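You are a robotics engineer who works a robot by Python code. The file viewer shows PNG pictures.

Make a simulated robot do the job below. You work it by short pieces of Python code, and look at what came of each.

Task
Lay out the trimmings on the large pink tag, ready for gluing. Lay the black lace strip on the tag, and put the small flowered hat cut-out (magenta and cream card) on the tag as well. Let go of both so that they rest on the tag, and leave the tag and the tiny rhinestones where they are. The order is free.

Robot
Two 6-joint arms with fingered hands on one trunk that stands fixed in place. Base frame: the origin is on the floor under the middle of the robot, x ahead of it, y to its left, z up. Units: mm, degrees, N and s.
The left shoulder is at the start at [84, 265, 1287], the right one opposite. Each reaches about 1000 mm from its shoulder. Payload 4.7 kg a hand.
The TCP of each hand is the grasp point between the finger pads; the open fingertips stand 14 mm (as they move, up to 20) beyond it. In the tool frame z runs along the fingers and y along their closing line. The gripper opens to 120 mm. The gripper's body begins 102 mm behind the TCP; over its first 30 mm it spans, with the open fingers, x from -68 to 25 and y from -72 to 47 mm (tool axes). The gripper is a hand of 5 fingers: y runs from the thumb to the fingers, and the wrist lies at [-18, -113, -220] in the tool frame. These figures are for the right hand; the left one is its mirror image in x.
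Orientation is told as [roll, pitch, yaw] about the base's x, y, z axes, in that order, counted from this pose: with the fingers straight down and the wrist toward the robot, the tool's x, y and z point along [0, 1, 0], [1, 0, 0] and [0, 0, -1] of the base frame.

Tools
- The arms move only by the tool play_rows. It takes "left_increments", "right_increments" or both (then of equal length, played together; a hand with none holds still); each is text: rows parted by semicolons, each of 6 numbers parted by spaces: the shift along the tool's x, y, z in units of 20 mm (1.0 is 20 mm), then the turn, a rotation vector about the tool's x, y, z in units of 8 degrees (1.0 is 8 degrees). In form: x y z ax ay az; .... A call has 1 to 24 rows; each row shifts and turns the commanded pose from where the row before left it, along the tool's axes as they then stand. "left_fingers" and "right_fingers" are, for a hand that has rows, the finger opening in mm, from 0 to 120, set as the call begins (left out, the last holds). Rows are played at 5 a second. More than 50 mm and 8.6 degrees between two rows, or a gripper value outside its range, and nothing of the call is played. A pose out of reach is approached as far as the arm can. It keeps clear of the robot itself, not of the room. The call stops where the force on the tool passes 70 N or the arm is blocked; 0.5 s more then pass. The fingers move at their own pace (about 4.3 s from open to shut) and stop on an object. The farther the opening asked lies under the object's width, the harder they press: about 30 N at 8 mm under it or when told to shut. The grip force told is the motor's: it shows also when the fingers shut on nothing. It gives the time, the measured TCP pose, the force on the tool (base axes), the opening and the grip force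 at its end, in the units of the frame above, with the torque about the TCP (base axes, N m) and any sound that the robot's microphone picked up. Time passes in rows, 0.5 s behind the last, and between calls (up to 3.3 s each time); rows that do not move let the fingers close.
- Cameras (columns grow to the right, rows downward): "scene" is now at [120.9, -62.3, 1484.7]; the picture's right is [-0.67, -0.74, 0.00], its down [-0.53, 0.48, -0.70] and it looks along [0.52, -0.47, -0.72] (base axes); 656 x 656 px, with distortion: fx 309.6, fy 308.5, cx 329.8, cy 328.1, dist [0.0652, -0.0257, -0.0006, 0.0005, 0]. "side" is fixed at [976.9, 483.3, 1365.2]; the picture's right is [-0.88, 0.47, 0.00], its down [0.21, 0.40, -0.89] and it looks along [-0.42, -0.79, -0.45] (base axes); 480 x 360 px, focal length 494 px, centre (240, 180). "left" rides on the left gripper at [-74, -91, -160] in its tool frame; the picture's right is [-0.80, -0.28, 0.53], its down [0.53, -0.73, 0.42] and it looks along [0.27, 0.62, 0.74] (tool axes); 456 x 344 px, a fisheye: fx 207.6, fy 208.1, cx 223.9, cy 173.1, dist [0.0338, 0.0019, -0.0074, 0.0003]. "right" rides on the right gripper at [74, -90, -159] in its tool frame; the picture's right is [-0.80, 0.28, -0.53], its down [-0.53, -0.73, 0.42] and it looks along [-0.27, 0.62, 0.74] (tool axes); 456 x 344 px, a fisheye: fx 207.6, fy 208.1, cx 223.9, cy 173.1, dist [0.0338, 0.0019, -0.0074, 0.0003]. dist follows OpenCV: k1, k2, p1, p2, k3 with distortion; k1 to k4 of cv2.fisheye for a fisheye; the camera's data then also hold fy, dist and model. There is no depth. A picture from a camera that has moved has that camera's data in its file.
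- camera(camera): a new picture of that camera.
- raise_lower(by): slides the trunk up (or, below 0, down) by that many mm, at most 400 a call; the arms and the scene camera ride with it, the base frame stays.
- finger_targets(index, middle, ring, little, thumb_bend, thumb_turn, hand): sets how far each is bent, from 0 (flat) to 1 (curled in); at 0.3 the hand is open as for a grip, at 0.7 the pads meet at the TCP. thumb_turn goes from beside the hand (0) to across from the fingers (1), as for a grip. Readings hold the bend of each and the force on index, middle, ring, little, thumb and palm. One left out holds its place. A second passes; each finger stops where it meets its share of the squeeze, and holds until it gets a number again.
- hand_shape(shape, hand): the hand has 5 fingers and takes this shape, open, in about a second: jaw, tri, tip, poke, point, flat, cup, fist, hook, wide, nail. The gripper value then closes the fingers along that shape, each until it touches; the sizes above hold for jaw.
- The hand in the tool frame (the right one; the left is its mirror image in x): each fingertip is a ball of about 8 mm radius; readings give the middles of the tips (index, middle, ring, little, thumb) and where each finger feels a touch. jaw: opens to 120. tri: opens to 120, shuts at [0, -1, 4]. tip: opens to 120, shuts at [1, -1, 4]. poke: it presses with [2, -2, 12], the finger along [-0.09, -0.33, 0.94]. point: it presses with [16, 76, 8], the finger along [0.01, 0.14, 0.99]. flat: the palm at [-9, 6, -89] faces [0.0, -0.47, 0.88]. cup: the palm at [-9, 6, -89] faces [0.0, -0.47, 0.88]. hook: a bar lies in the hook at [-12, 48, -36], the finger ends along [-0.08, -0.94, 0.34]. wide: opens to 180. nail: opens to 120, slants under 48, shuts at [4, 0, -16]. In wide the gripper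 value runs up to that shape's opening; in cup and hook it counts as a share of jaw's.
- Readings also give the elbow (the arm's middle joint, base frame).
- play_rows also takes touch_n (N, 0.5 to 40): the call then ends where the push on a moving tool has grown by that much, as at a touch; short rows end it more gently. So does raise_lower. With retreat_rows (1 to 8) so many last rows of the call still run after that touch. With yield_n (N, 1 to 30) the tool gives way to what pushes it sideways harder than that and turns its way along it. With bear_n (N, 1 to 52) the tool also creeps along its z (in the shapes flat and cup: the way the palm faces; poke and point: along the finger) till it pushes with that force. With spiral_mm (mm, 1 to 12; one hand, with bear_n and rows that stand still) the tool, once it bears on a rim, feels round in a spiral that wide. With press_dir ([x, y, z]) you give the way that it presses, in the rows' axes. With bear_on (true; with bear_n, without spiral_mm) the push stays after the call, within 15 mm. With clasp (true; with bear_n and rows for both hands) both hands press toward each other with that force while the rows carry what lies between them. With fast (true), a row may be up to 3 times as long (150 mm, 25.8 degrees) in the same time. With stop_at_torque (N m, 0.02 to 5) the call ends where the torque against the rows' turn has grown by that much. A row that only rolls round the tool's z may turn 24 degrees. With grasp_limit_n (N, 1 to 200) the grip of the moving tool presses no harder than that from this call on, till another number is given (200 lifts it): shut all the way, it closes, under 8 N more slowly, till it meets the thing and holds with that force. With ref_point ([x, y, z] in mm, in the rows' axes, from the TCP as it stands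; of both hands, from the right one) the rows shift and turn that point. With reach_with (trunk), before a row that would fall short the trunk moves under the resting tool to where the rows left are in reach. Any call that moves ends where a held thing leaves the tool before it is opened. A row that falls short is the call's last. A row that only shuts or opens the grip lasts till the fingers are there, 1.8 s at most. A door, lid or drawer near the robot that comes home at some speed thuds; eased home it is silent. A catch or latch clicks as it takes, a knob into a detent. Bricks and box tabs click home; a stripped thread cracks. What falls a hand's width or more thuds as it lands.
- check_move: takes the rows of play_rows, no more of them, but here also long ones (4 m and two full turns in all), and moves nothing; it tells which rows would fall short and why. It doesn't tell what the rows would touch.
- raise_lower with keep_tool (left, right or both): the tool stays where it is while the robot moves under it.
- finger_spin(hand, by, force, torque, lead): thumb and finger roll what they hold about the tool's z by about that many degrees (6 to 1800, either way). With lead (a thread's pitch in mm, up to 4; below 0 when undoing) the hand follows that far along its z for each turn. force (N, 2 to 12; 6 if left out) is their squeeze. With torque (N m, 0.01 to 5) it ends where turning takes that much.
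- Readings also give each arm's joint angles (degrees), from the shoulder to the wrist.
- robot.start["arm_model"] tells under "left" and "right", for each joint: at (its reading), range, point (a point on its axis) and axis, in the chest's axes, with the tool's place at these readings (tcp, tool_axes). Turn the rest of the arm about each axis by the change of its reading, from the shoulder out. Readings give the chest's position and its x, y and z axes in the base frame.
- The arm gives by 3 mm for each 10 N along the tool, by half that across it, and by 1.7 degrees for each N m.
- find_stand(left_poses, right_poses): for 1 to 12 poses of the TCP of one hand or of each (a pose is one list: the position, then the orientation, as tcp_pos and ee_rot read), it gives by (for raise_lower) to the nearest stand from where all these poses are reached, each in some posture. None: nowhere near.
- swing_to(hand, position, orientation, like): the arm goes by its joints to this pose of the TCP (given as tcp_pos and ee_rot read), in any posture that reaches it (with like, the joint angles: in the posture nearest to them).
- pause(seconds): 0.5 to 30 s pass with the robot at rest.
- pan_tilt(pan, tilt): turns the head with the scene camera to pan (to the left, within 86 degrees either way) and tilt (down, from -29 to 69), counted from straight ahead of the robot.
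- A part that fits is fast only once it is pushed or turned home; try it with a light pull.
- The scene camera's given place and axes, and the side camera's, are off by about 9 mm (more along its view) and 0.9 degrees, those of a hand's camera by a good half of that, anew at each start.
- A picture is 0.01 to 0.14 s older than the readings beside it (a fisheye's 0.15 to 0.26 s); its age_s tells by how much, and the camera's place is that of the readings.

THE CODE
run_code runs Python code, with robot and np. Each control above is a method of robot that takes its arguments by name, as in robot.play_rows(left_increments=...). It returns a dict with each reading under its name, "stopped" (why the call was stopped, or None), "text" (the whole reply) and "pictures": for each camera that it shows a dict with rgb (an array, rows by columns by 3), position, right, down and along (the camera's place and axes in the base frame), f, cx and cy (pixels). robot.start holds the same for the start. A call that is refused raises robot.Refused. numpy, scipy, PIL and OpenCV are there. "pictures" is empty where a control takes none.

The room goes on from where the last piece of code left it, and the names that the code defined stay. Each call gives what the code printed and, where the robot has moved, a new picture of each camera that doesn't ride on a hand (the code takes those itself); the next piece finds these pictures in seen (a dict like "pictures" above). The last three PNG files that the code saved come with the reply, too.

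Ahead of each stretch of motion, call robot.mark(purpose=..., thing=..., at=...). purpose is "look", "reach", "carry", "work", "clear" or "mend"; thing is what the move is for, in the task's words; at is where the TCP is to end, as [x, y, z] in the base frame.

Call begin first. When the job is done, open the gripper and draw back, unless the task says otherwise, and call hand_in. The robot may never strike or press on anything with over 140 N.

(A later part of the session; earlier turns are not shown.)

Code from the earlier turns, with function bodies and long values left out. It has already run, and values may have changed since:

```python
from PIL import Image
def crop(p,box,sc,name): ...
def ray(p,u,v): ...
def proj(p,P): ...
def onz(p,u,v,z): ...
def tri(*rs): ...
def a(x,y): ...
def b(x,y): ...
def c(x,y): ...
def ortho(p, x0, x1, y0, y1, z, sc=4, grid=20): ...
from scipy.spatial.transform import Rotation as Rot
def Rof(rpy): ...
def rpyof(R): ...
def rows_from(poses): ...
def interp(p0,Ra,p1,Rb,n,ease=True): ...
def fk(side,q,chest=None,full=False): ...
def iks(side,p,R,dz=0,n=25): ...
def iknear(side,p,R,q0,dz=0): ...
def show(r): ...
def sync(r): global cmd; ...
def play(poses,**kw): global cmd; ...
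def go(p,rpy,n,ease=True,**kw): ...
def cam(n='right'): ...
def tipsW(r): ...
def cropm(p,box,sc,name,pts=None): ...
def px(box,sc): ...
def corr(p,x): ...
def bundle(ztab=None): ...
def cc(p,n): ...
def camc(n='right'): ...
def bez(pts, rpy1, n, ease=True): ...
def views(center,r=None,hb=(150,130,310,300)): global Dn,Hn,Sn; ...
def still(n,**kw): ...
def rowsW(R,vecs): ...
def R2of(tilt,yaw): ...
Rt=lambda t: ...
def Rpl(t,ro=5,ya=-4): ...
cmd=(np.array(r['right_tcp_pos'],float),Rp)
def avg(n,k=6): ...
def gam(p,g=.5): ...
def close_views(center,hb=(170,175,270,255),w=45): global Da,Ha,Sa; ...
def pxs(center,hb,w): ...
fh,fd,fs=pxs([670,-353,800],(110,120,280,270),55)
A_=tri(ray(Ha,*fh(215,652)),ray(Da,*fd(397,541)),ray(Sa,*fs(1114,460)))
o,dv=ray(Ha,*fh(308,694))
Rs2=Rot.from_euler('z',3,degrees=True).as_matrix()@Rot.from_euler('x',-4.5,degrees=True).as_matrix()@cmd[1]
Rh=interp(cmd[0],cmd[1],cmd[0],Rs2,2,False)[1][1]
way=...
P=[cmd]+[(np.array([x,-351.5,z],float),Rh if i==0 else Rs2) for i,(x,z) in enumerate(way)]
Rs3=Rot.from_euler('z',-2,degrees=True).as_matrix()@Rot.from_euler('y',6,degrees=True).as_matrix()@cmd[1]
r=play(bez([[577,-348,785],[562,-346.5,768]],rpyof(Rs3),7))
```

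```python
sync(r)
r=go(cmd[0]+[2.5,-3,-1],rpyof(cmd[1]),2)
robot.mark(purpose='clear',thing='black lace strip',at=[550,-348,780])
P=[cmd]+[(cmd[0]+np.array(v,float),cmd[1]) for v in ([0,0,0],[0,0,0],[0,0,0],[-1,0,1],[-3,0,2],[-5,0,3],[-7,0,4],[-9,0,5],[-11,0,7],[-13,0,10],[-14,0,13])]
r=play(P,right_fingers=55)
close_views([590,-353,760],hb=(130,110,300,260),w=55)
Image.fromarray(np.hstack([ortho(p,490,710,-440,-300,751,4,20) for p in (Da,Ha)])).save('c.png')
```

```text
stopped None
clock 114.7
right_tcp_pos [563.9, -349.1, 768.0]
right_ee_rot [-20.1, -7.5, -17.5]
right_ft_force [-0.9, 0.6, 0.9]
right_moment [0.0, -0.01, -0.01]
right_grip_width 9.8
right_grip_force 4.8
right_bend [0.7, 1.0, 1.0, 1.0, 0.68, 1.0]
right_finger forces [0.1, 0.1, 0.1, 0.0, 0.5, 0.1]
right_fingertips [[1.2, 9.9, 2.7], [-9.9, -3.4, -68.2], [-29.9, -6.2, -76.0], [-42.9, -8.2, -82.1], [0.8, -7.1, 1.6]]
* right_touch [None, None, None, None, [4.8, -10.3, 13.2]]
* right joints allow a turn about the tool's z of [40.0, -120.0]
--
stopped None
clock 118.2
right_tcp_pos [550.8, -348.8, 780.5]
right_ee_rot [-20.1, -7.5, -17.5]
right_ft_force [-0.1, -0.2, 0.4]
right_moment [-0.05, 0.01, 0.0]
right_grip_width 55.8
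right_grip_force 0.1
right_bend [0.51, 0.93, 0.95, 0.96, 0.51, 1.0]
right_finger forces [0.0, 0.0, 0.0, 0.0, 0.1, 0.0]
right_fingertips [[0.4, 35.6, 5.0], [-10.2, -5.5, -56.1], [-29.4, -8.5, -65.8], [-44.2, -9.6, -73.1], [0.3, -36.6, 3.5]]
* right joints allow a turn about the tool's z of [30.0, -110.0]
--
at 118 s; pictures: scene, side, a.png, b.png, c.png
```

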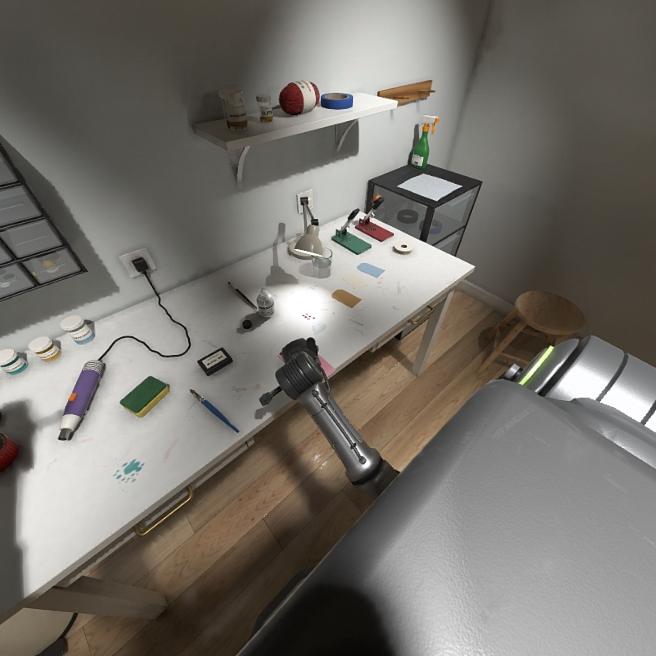

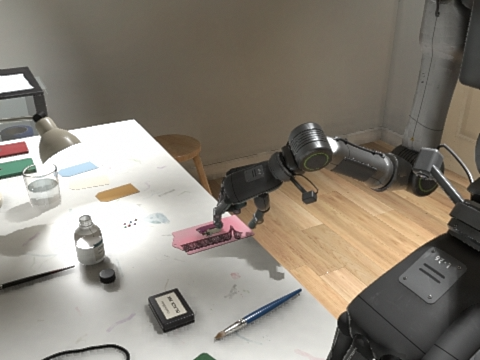

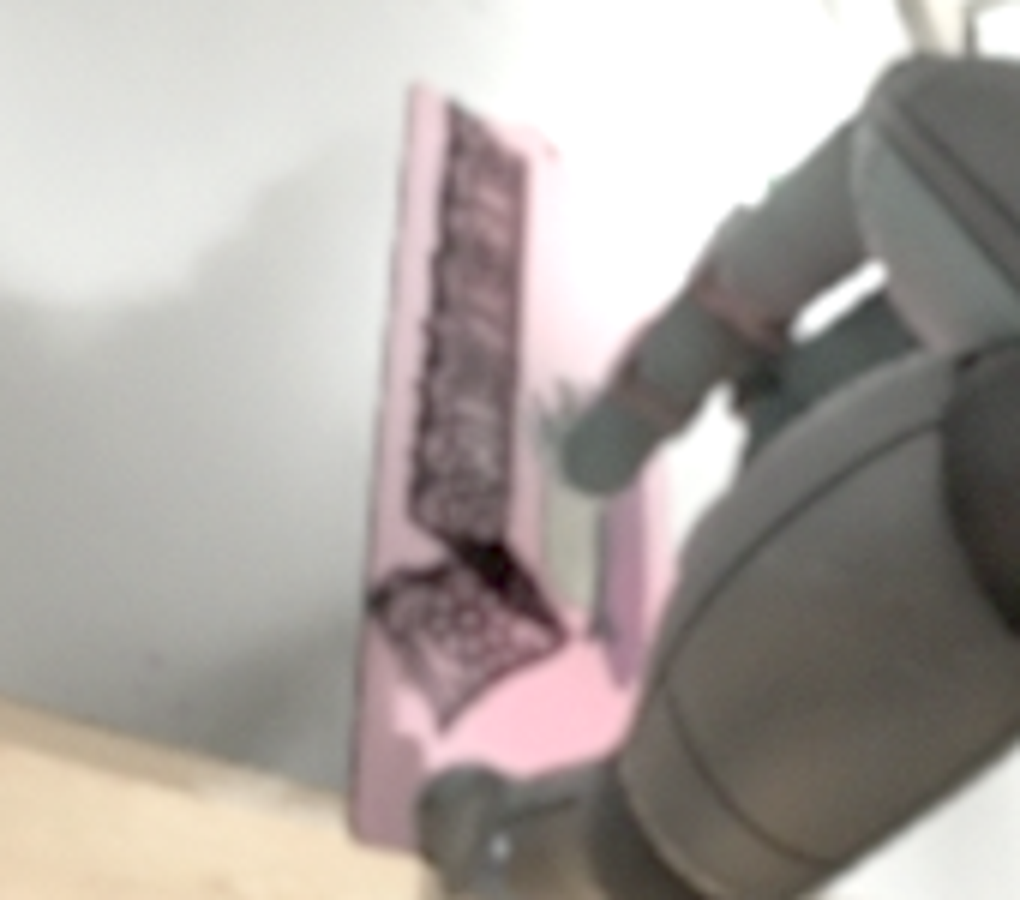

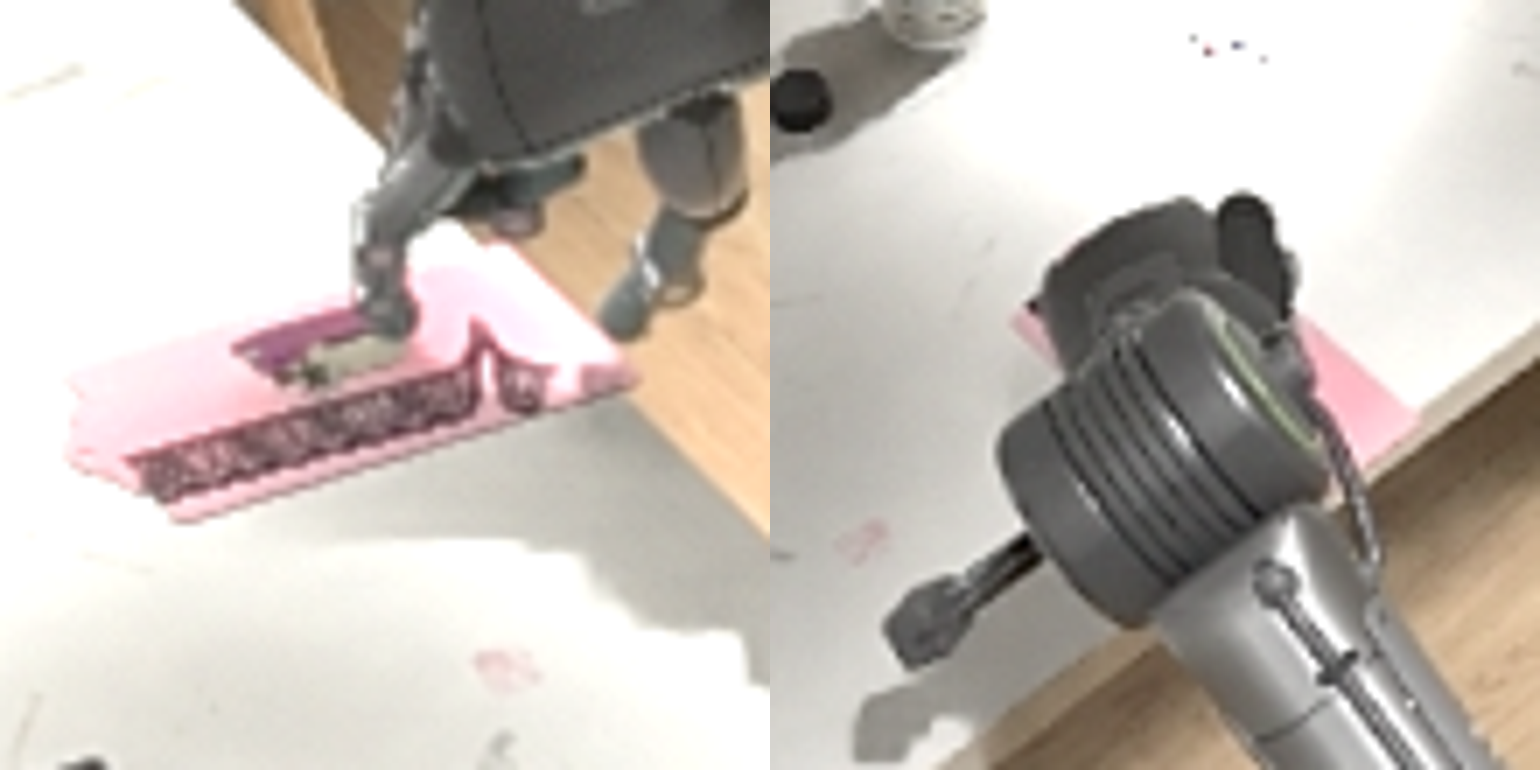

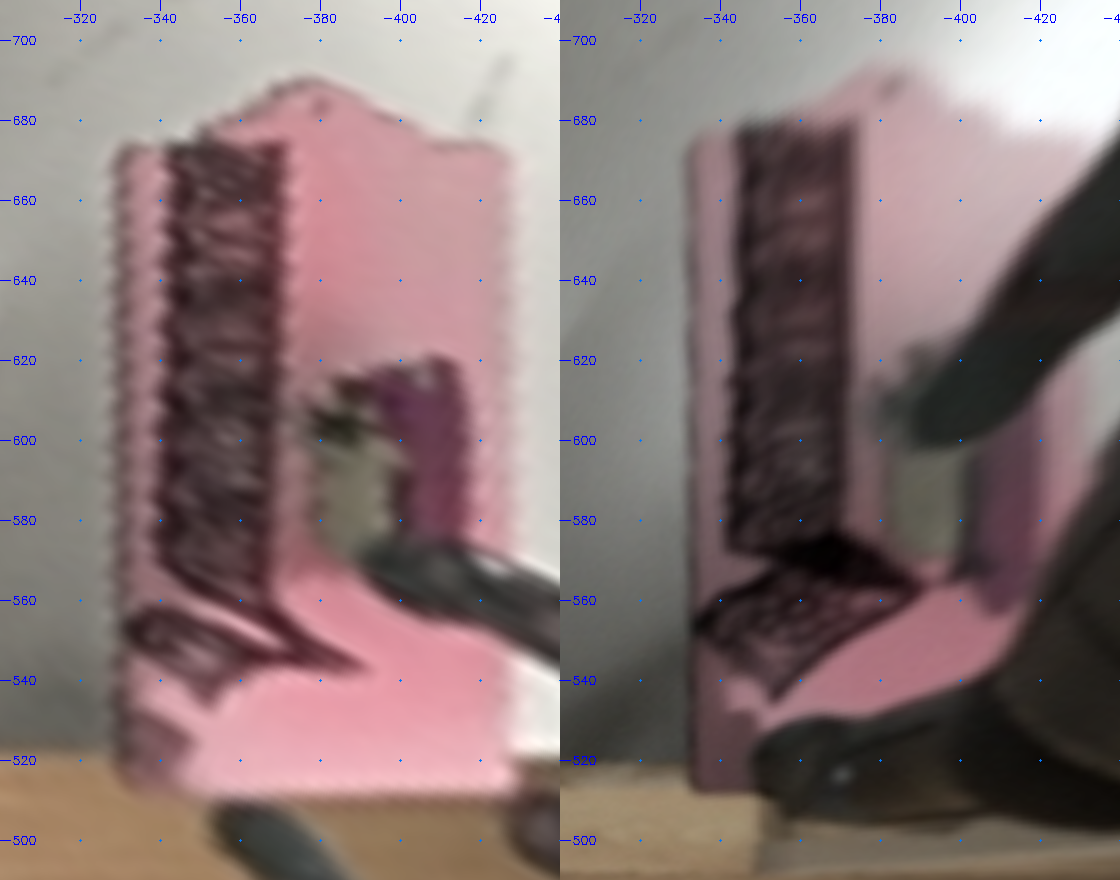

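```python
fh,fd,fs=pxs([590,-353,760],(130,110,300,260),55)
print('ridge right',tri(ray(Ha,*fh(568,637)),ray(Da,*fd(474,318))))
print('end right',tri(ray(Ha,*fh(441,734)),ray(Da,*fd(556,369))))
print('end left',tri(ray(Ha,*fh(367,604)),ray(Da,*fd(528,413))))
close_views([560,-353,760],hb=(170,175,250,255),w=25)
Image.fromarray(np.hstack([ortho(p,500,610,-410,-320,751,8,10) for p in (Da,Ha)])).save('c.png')
```

```text
ridge right (array([ 553.8, -368.7,  766.9]), [np.float64(0.6624768353500821), np.float64(0.6624768353503429)])
end right (array([ 533.7, -351.4,  751.5]), [np.float64(1.101757964482474), np.float64(1.1017579644822661)])
end left (array([ 553. , -333.3,  750.6]), [np.float64(0.30802345265695824), np.float64(0.3080234526572393)])
at 118 s; pictures: a.png, b.png, c.png
```

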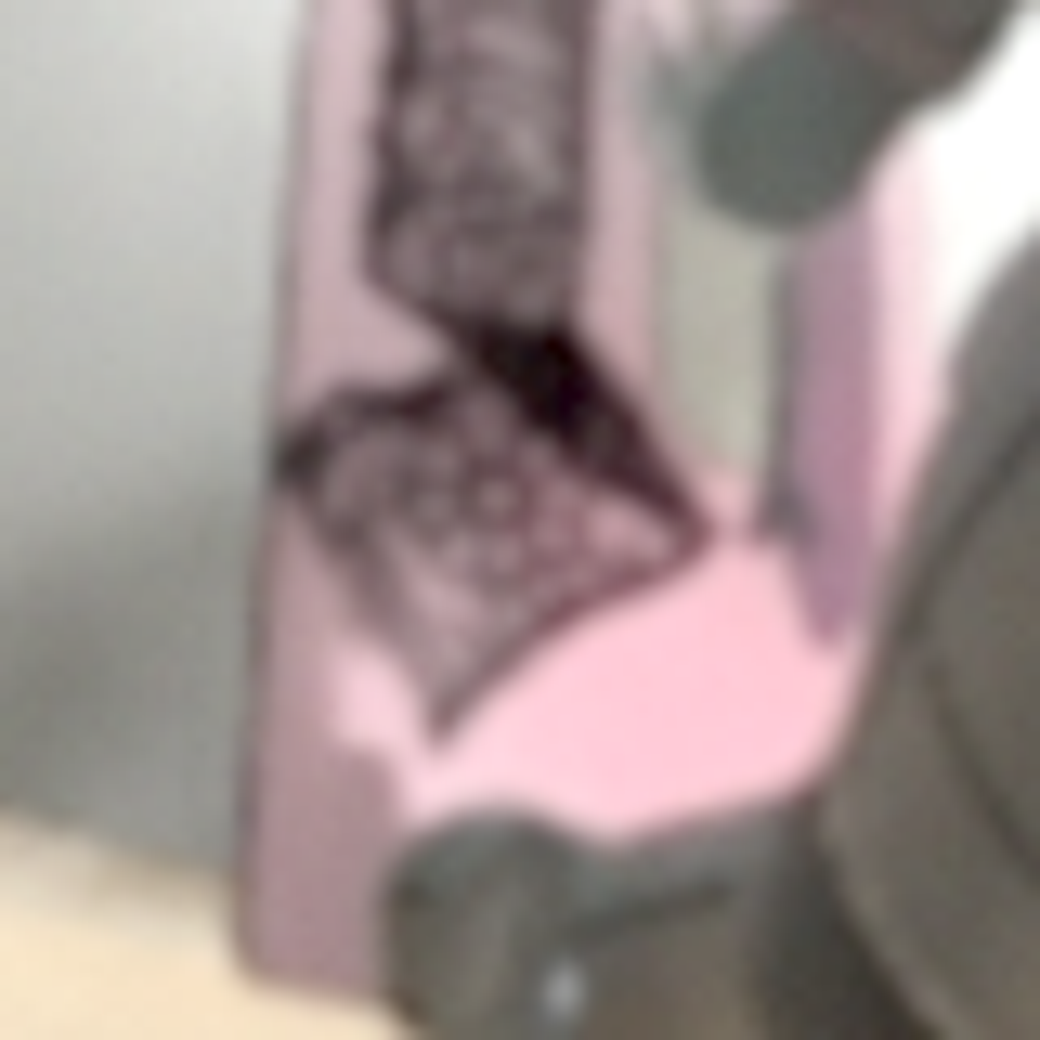

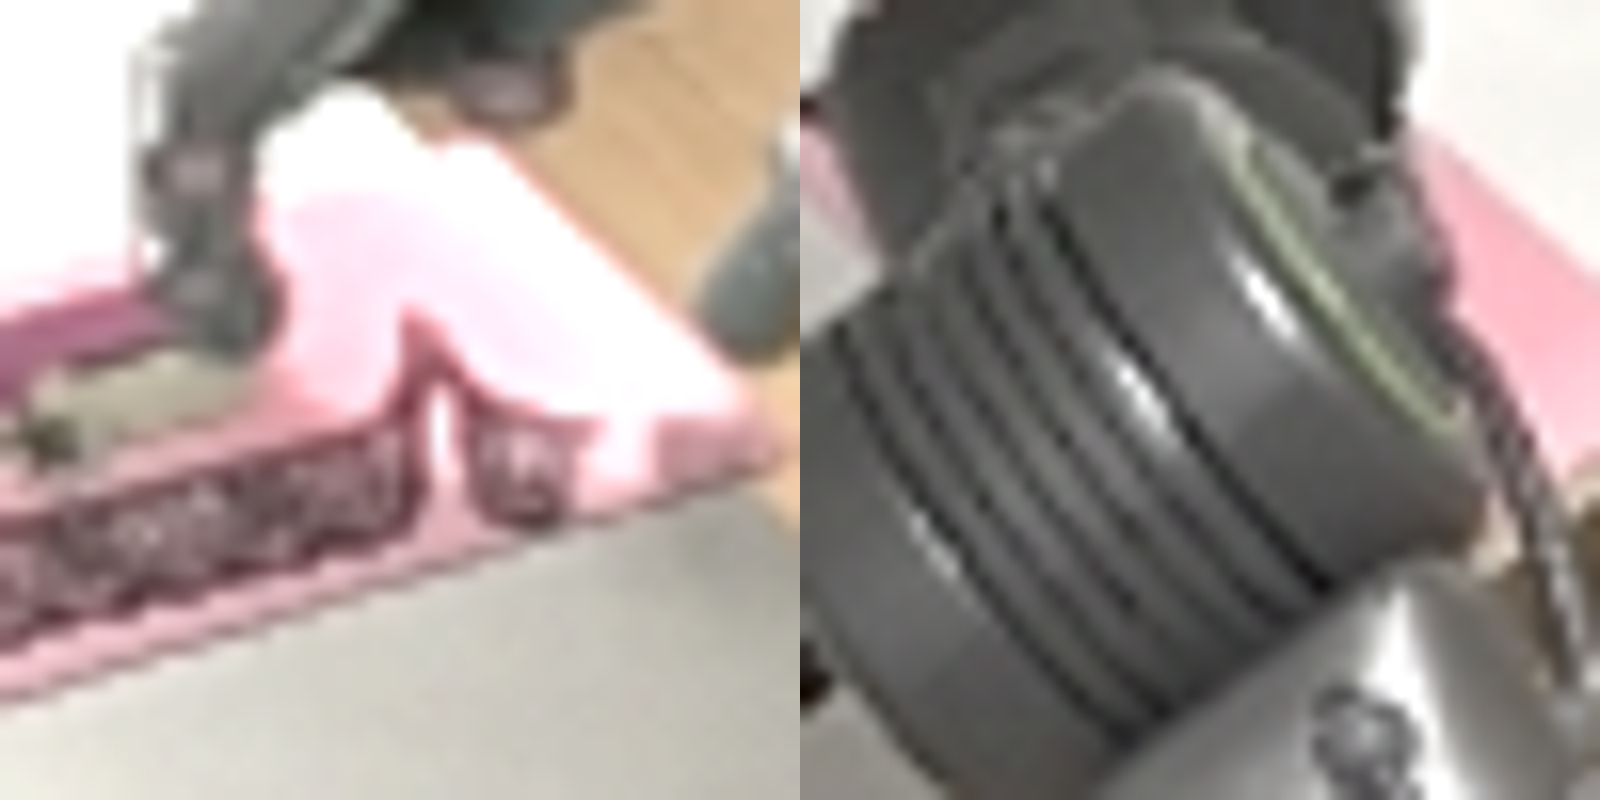

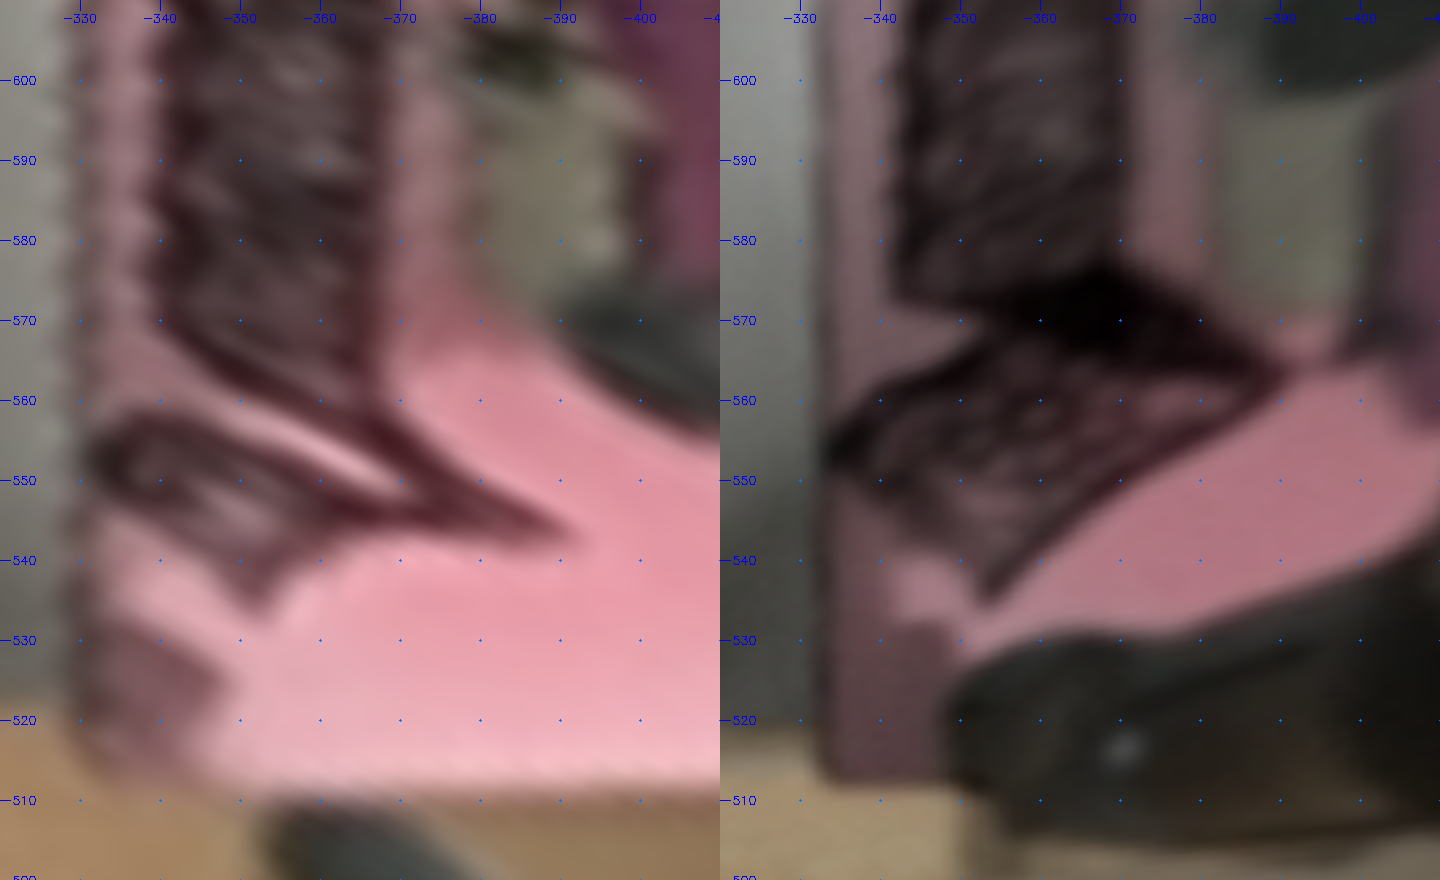

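```python
sync(r)
robot.mark(purpose='work',thing='black lace strip',at=[552,-355,767])
r=play(bez([[558,-352,787],[565.5,-353.5,786],[565.5,-353.5,769]],[-0.3,-0.3,-6],9),right_fingers=21)
print(tipsW(r)[[0,4]])
close_views([560,-353,760],hb=(170,175,250,255),w=25)
```

```text
stopped None
clock 120.6
right_tcp_pos [566.6, -355.2, 770.0]
right_ee_rot [-0.3, 0.0, -5.8]
right_ft_force [1.1, -0.1, -0.5]
right_moment [0.0, 0.03, -0.02]
right_grip_width 21.7
right_grip_force 0.0
right_bend [0.63, 0.93, 0.95, 0.96, 0.63, 1.0]
right_finger forces [0.0, 0.0, 0.0, 0.0, 0.0, 0.0]
right_fingertips [[-0.5, 19.5, 3.1], [-10.1, -4.4, -56.0], [-29.4, -8.5, -65.8], [-42.6, -10.5, -72.8], [-0.5, -20.5, 3.9]]
* right joints allow a turn about the tool's z of [90.0, -120.0]
--
[[ 585.9 -357.7  766.9]
 [ 546.2 -353.6  766.1]]
at 121 s; pictures: scene, side, a.png, b.png
```

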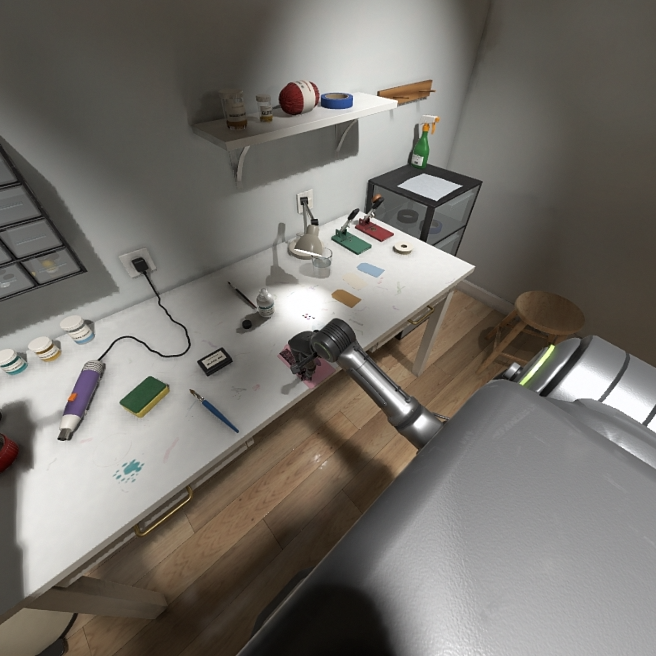

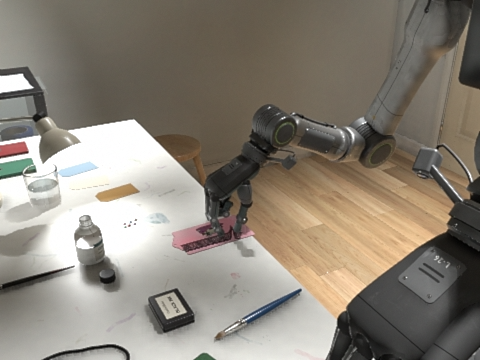

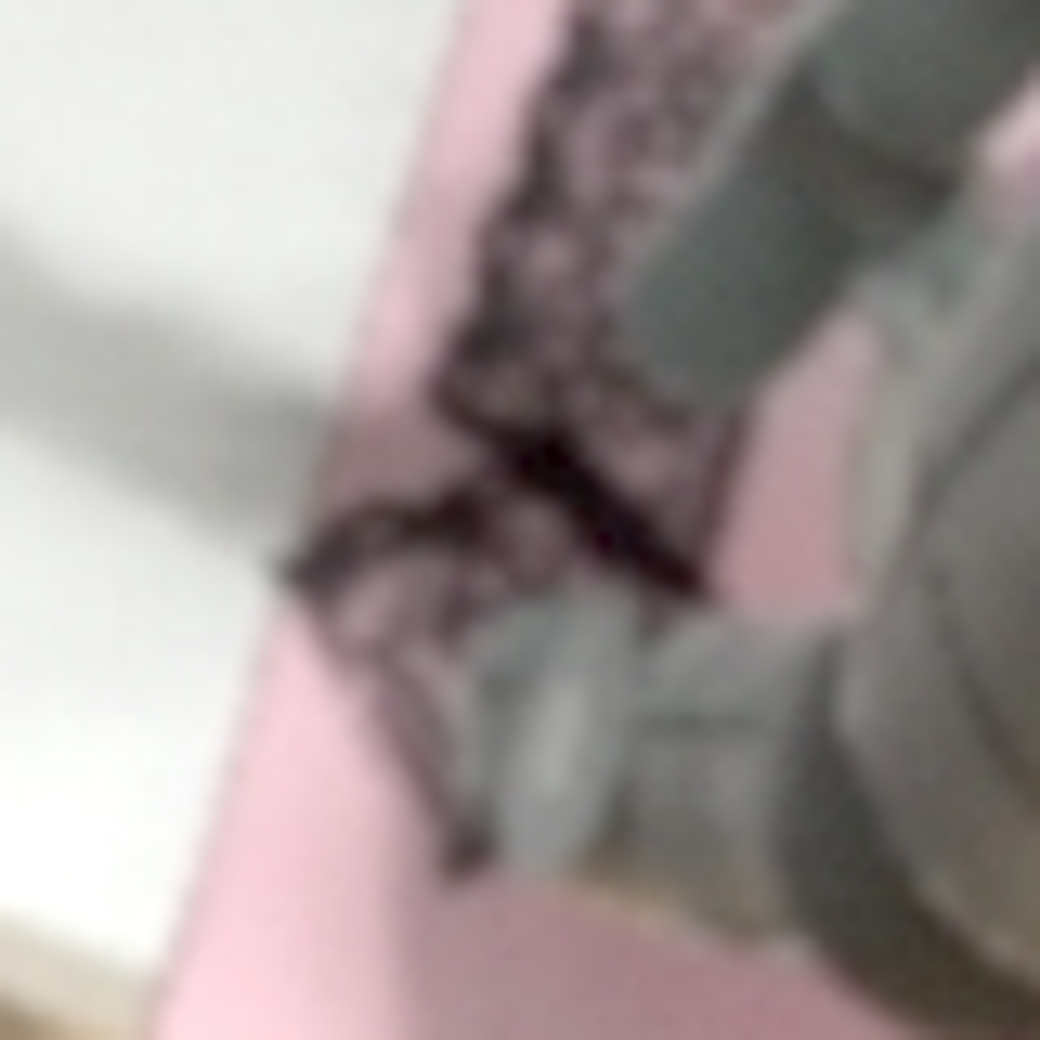

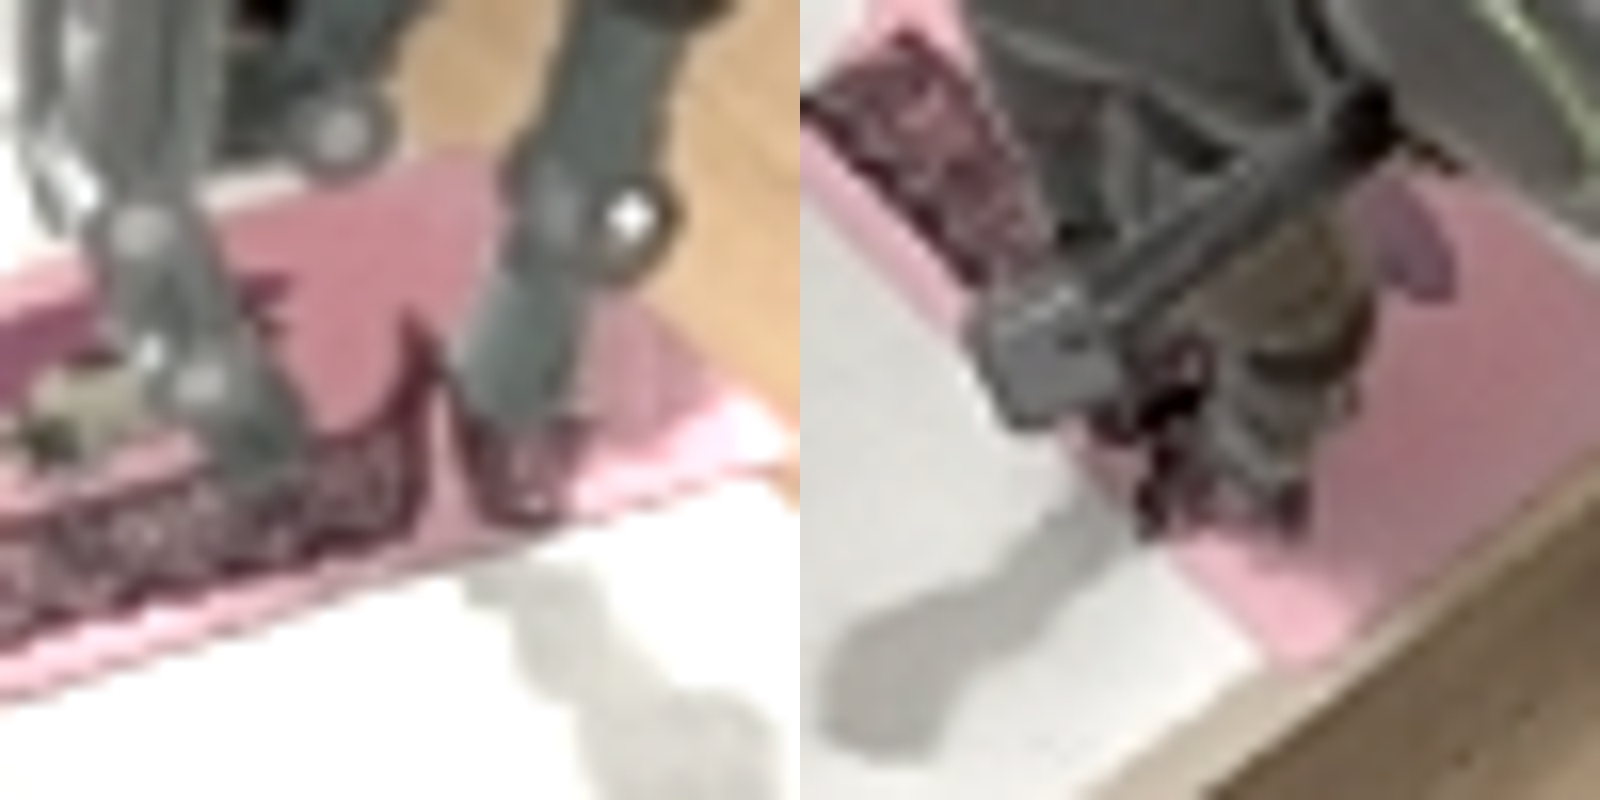

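```python
r=robot.play_rows(right_increments='0.05 0 0.03 -0.03 0 0; 0 0 0 0 0 0; 0 0 0 0 0 0; 0 0 0 0 0 0; 0 0 0 0 0 0',bear_n=5);show(r)
print(tipsW(r)[[0,4]])
```

```text
stopped None
clock 121.9
right_tcp_pos [566.7, -351.8, 765.0]
right_ee_rot [-0.2, 0.0, -5.8]
right_ft_force [-0.8, -0.6, 7.0]
right_moment [0.03, 0.15, 0.0]
right_grip_width 21.8
right_grip_force 0.2
right_bend [0.63, 0.93, 0.95, 0.96, 0.63, 1.0]
right_finger forces [0.4, 0.0, 0.0, 0.2, 4.5, 0.0]
right_fingertips [[-0.5, 19.5, 3.1], [-10.1, -4.4, -56.0], [-29.4, -8.5, -65.8], [-42.6, -10.5, -72.8], [-0.5, -20.5, 3.9]]
* left_mean force [0.05, 0.07, 0.08]
* right_mean force [-0.49, -0.13, 4.45]
* right_touch [[4.3, 20.3, 14.9], None, None, None, [3.8, -24.2, 14.5]]
* right joints allow a turn about the tool's z of [90.0, -120.0]
--
[[ 586.  -354.3  761.9]
 [ 546.3 -350.2  761.1]]
at 122 s; pictures: scene, side
```

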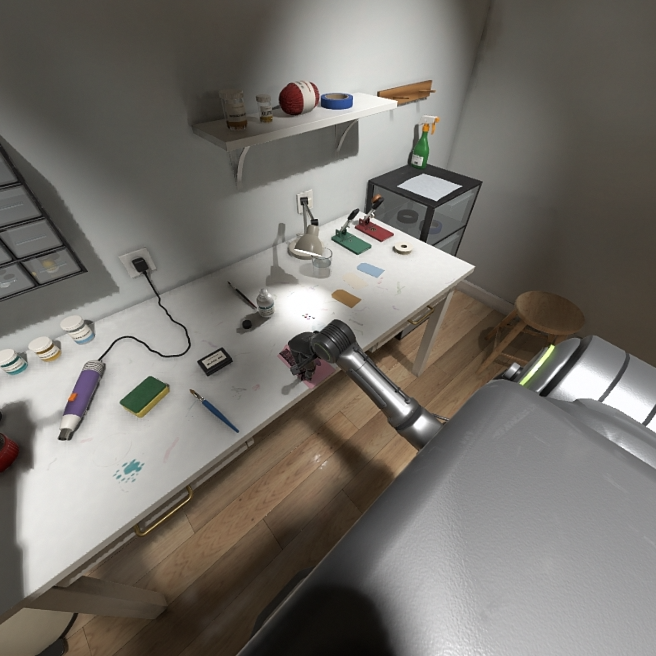

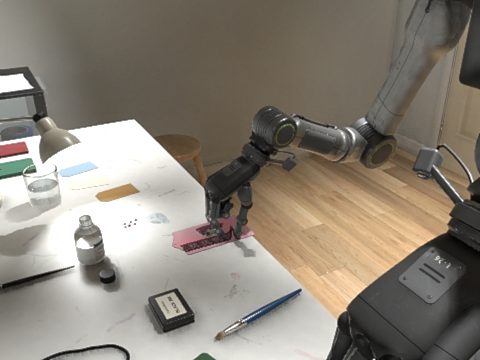

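```python
r=robot.play_rows(right_increments='0 0 0 0.085 0 0; 0 0 0 0 0 0',bear_n=5,ref_point=[4,0,14.5]);show(r)
ff=r['right_finger forces']
if min(ff[0],ff[4])>0.7:
    r=robot.play_rows(right_increments='; '.join(['-0.04 -0.125 0 0 0 -0.11']*3+['0 0 0 0 0 0']),right_fingers=37,bear_n=5);show(r)
print(tipsW(r)[[0,4]])
close_views([560,-353,760],hb=(165,175,255,265),w=25)
Image.fromarray(np.hstack([ortho(p,490,710,-440,-300,751,4,20) for p in (Da,Ha)])).save('c.png')
```

```text
stopped None
clock 122.9
right_tcp_pos [566.5, -353.8, 767.0]
right_ee_rot [-0.1, 0.2, -5.8]
right_ft_force [-1.4, -0.3, 5.8]
right_moment [0.03, 0.12, 0.02]
right_grip_width 21.6
right_grip_force 0.0
right_bend [0.63, 0.93, 0.95, 0.96, 0.63, 1.0]
right_finger forces [0.9, 0.0, 0.1, 0.1, 3.8, 0.1]
right_fingertips [[-0.5, 19.5, 3.1], [-10.1, -4.4, -56.0], [-29.4, -8.5, -65.8], [-42.6, -10.5, -72.8], [-0.5, -20.5, 3.9]]
* right_touch [[4.1, 20.1, 15.6], None, None, None, [4.0, -23.6, 14.7]]
* right joints allow a turn about the tool's z of [90.0, -120.0]
--
stopped None
clock 124.3
right_tcp_pos [560.6, -354.5, 764.5]
right_ee_rot [-0.2, 0.2, -3.2]
right_ft_force [0.7, 0.0, 2.0]
right_moment [0.0, -0.06, -0.01]
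right_grip_width 36.3
right_grip_force 2.8
right_bend [0.61, 0.96, 0.98, 0.99, 0.59, 1.0]
right_finger forces [2.5, 0.0, 0.0, 0.0, 0.6, 0.1]
right_fingertips [[0.8, 21.8, 3.3], [-9.8, -4.0, -61.9], [-29.1, -8.9, -70.6], [-43.0, -8.5, -78.3], [1.1, -22.0, 1.6]]
* right_touch [[4.3, 22.6, 13.3], None, None, None, [5.0, -24.9, 13.9]]
* right joints allow a turn about the tool's z of [90.0, -120.0]
--
[[ 582.4 -354.9  761.1]
 [ 538.7 -352.2  763. ]]
at 124 s; pictures: scene, side, a.png, b.png, c.png
```

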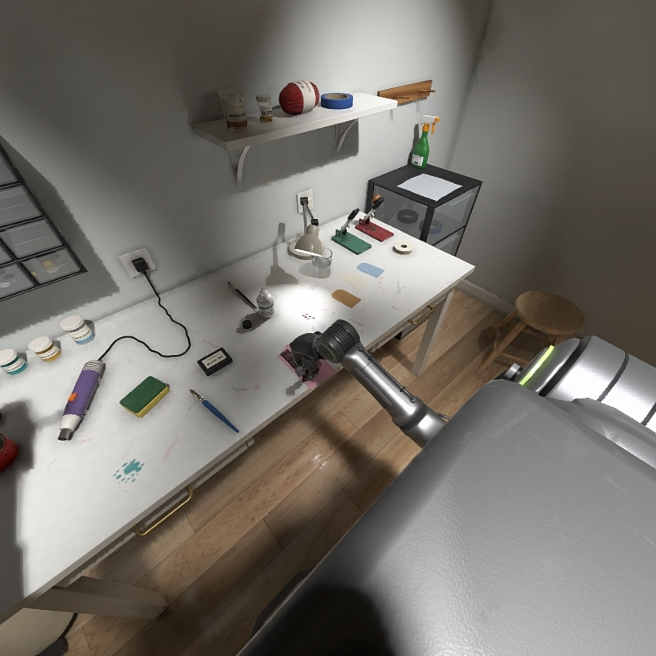

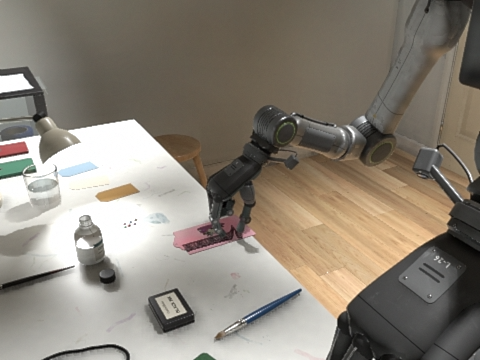

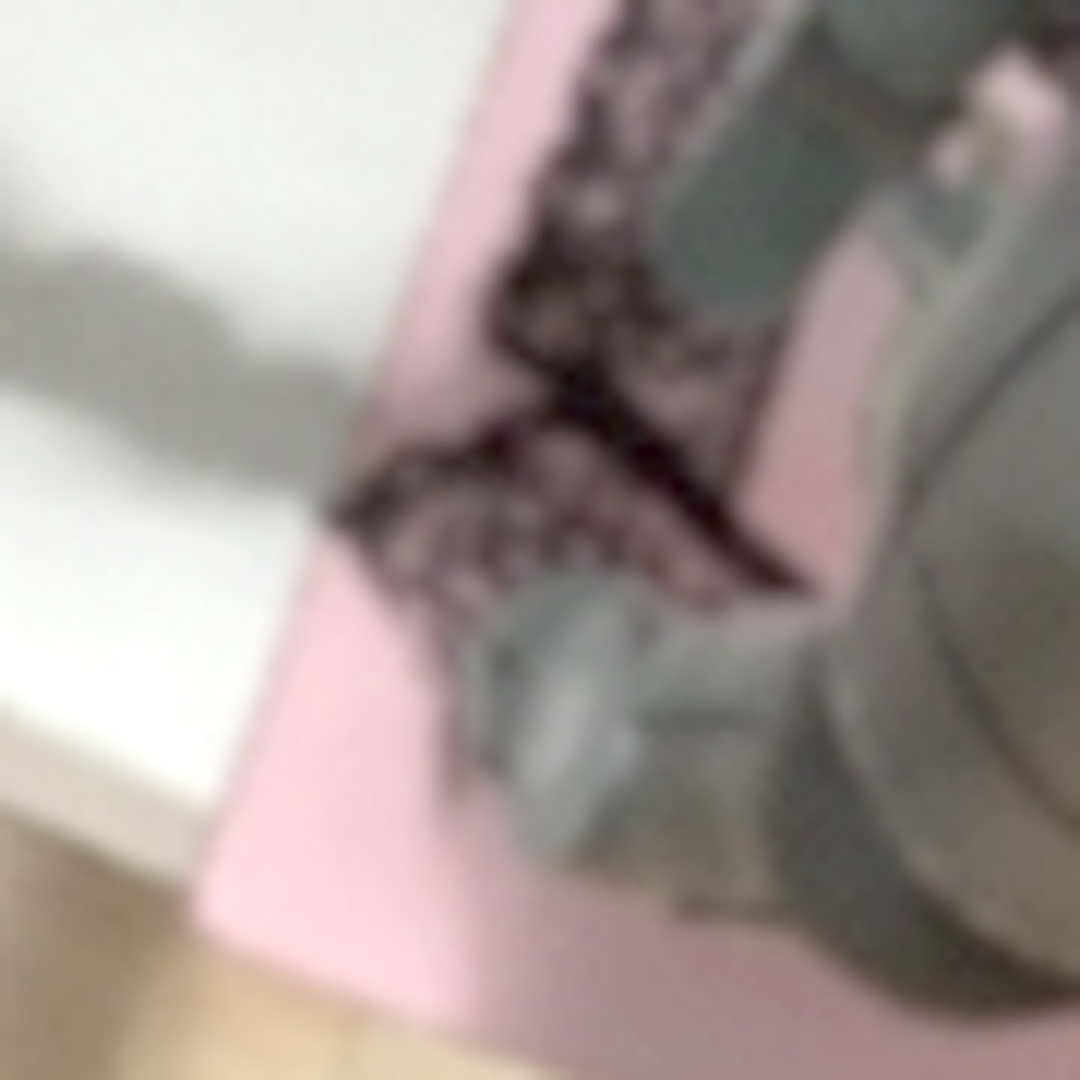

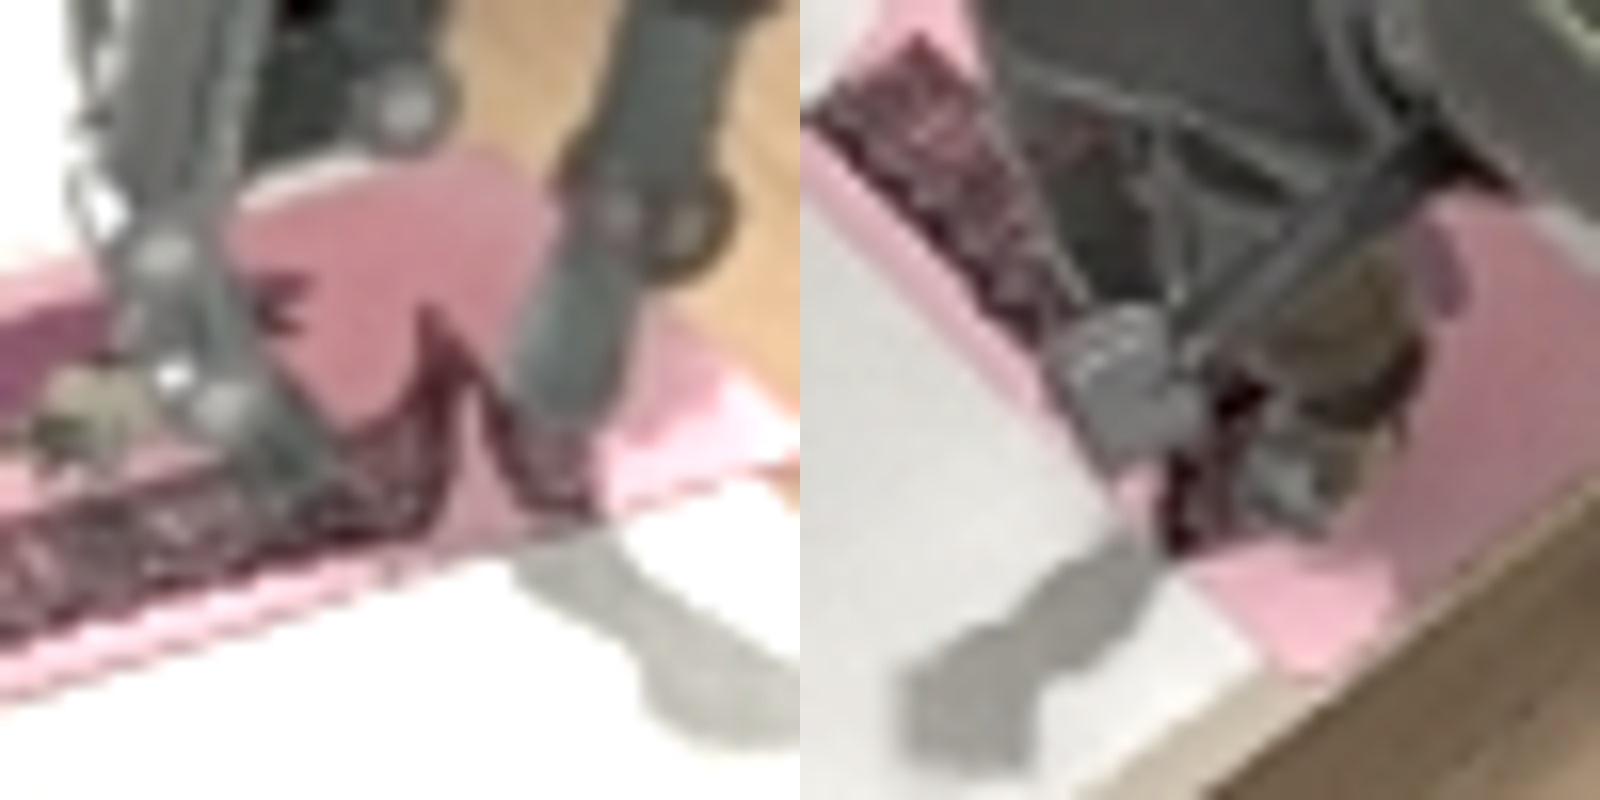

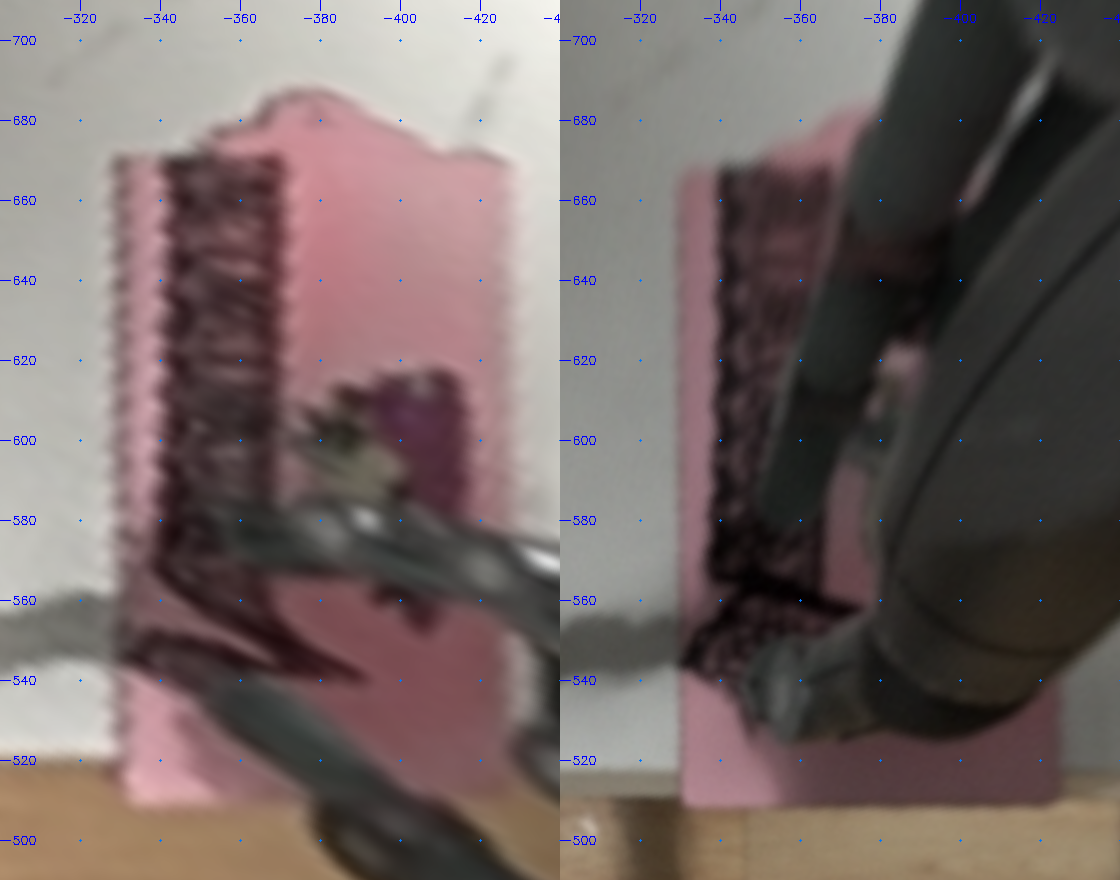

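```python
r=robot.play_rows(right_increments='; '.join(['0 0 0 0 0 0']+['-0.035 -0.095 0 0 0 -0.09']*4+['0 0 0 0 0 0']),right_fingers=54,bear_n=2.5);show(r)
print(tipsW(r)[[0,4]])
close_views([560,-353,760],hb=(165,175,255,265),w=25)
Image.fromarray(np.hstack([ortho(p,490,710,-440,-300,751,4,20) for p in (Da,Ha)])).save('c.png')
```

```text
stopped None
clock 126.8
right_tcp_pos [550.6, -357.4, 766.2]
right_ee_rot [-0.2, 0.0, -0.6]
right_ft_force [-0.7, -0.5, 2.9]
right_moment [0.04, -0.08, 0.0]
right_grip_width 46.6
right_grip_force 0.1
right_bend [0.55, 0.96, 0.98, 0.99, 0.55, 1.0]
right_finger forces [3.4, 0.0, 0.1, 0.0, 0.0, 0.1]
right_fingertips [[0.5, 30.3, 5.0], [-10.7, -5.6, -61.2], [-30.4, -7.8, -71.0], [-43.0, -8.5, -78.3], [0.4, -30.8, 3.4]]
* right_touch [[3.6, 32.7, 13.7], None, None, None, None]
* right joints allow a turn about the tool's z of [90.0, -110.0]
--
[[ 580.9 -357.2  761.2]
 [ 519.8 -356.7  762.8]]
at 127 s; pictures: scene, side, a.png, b.png, c.png
```

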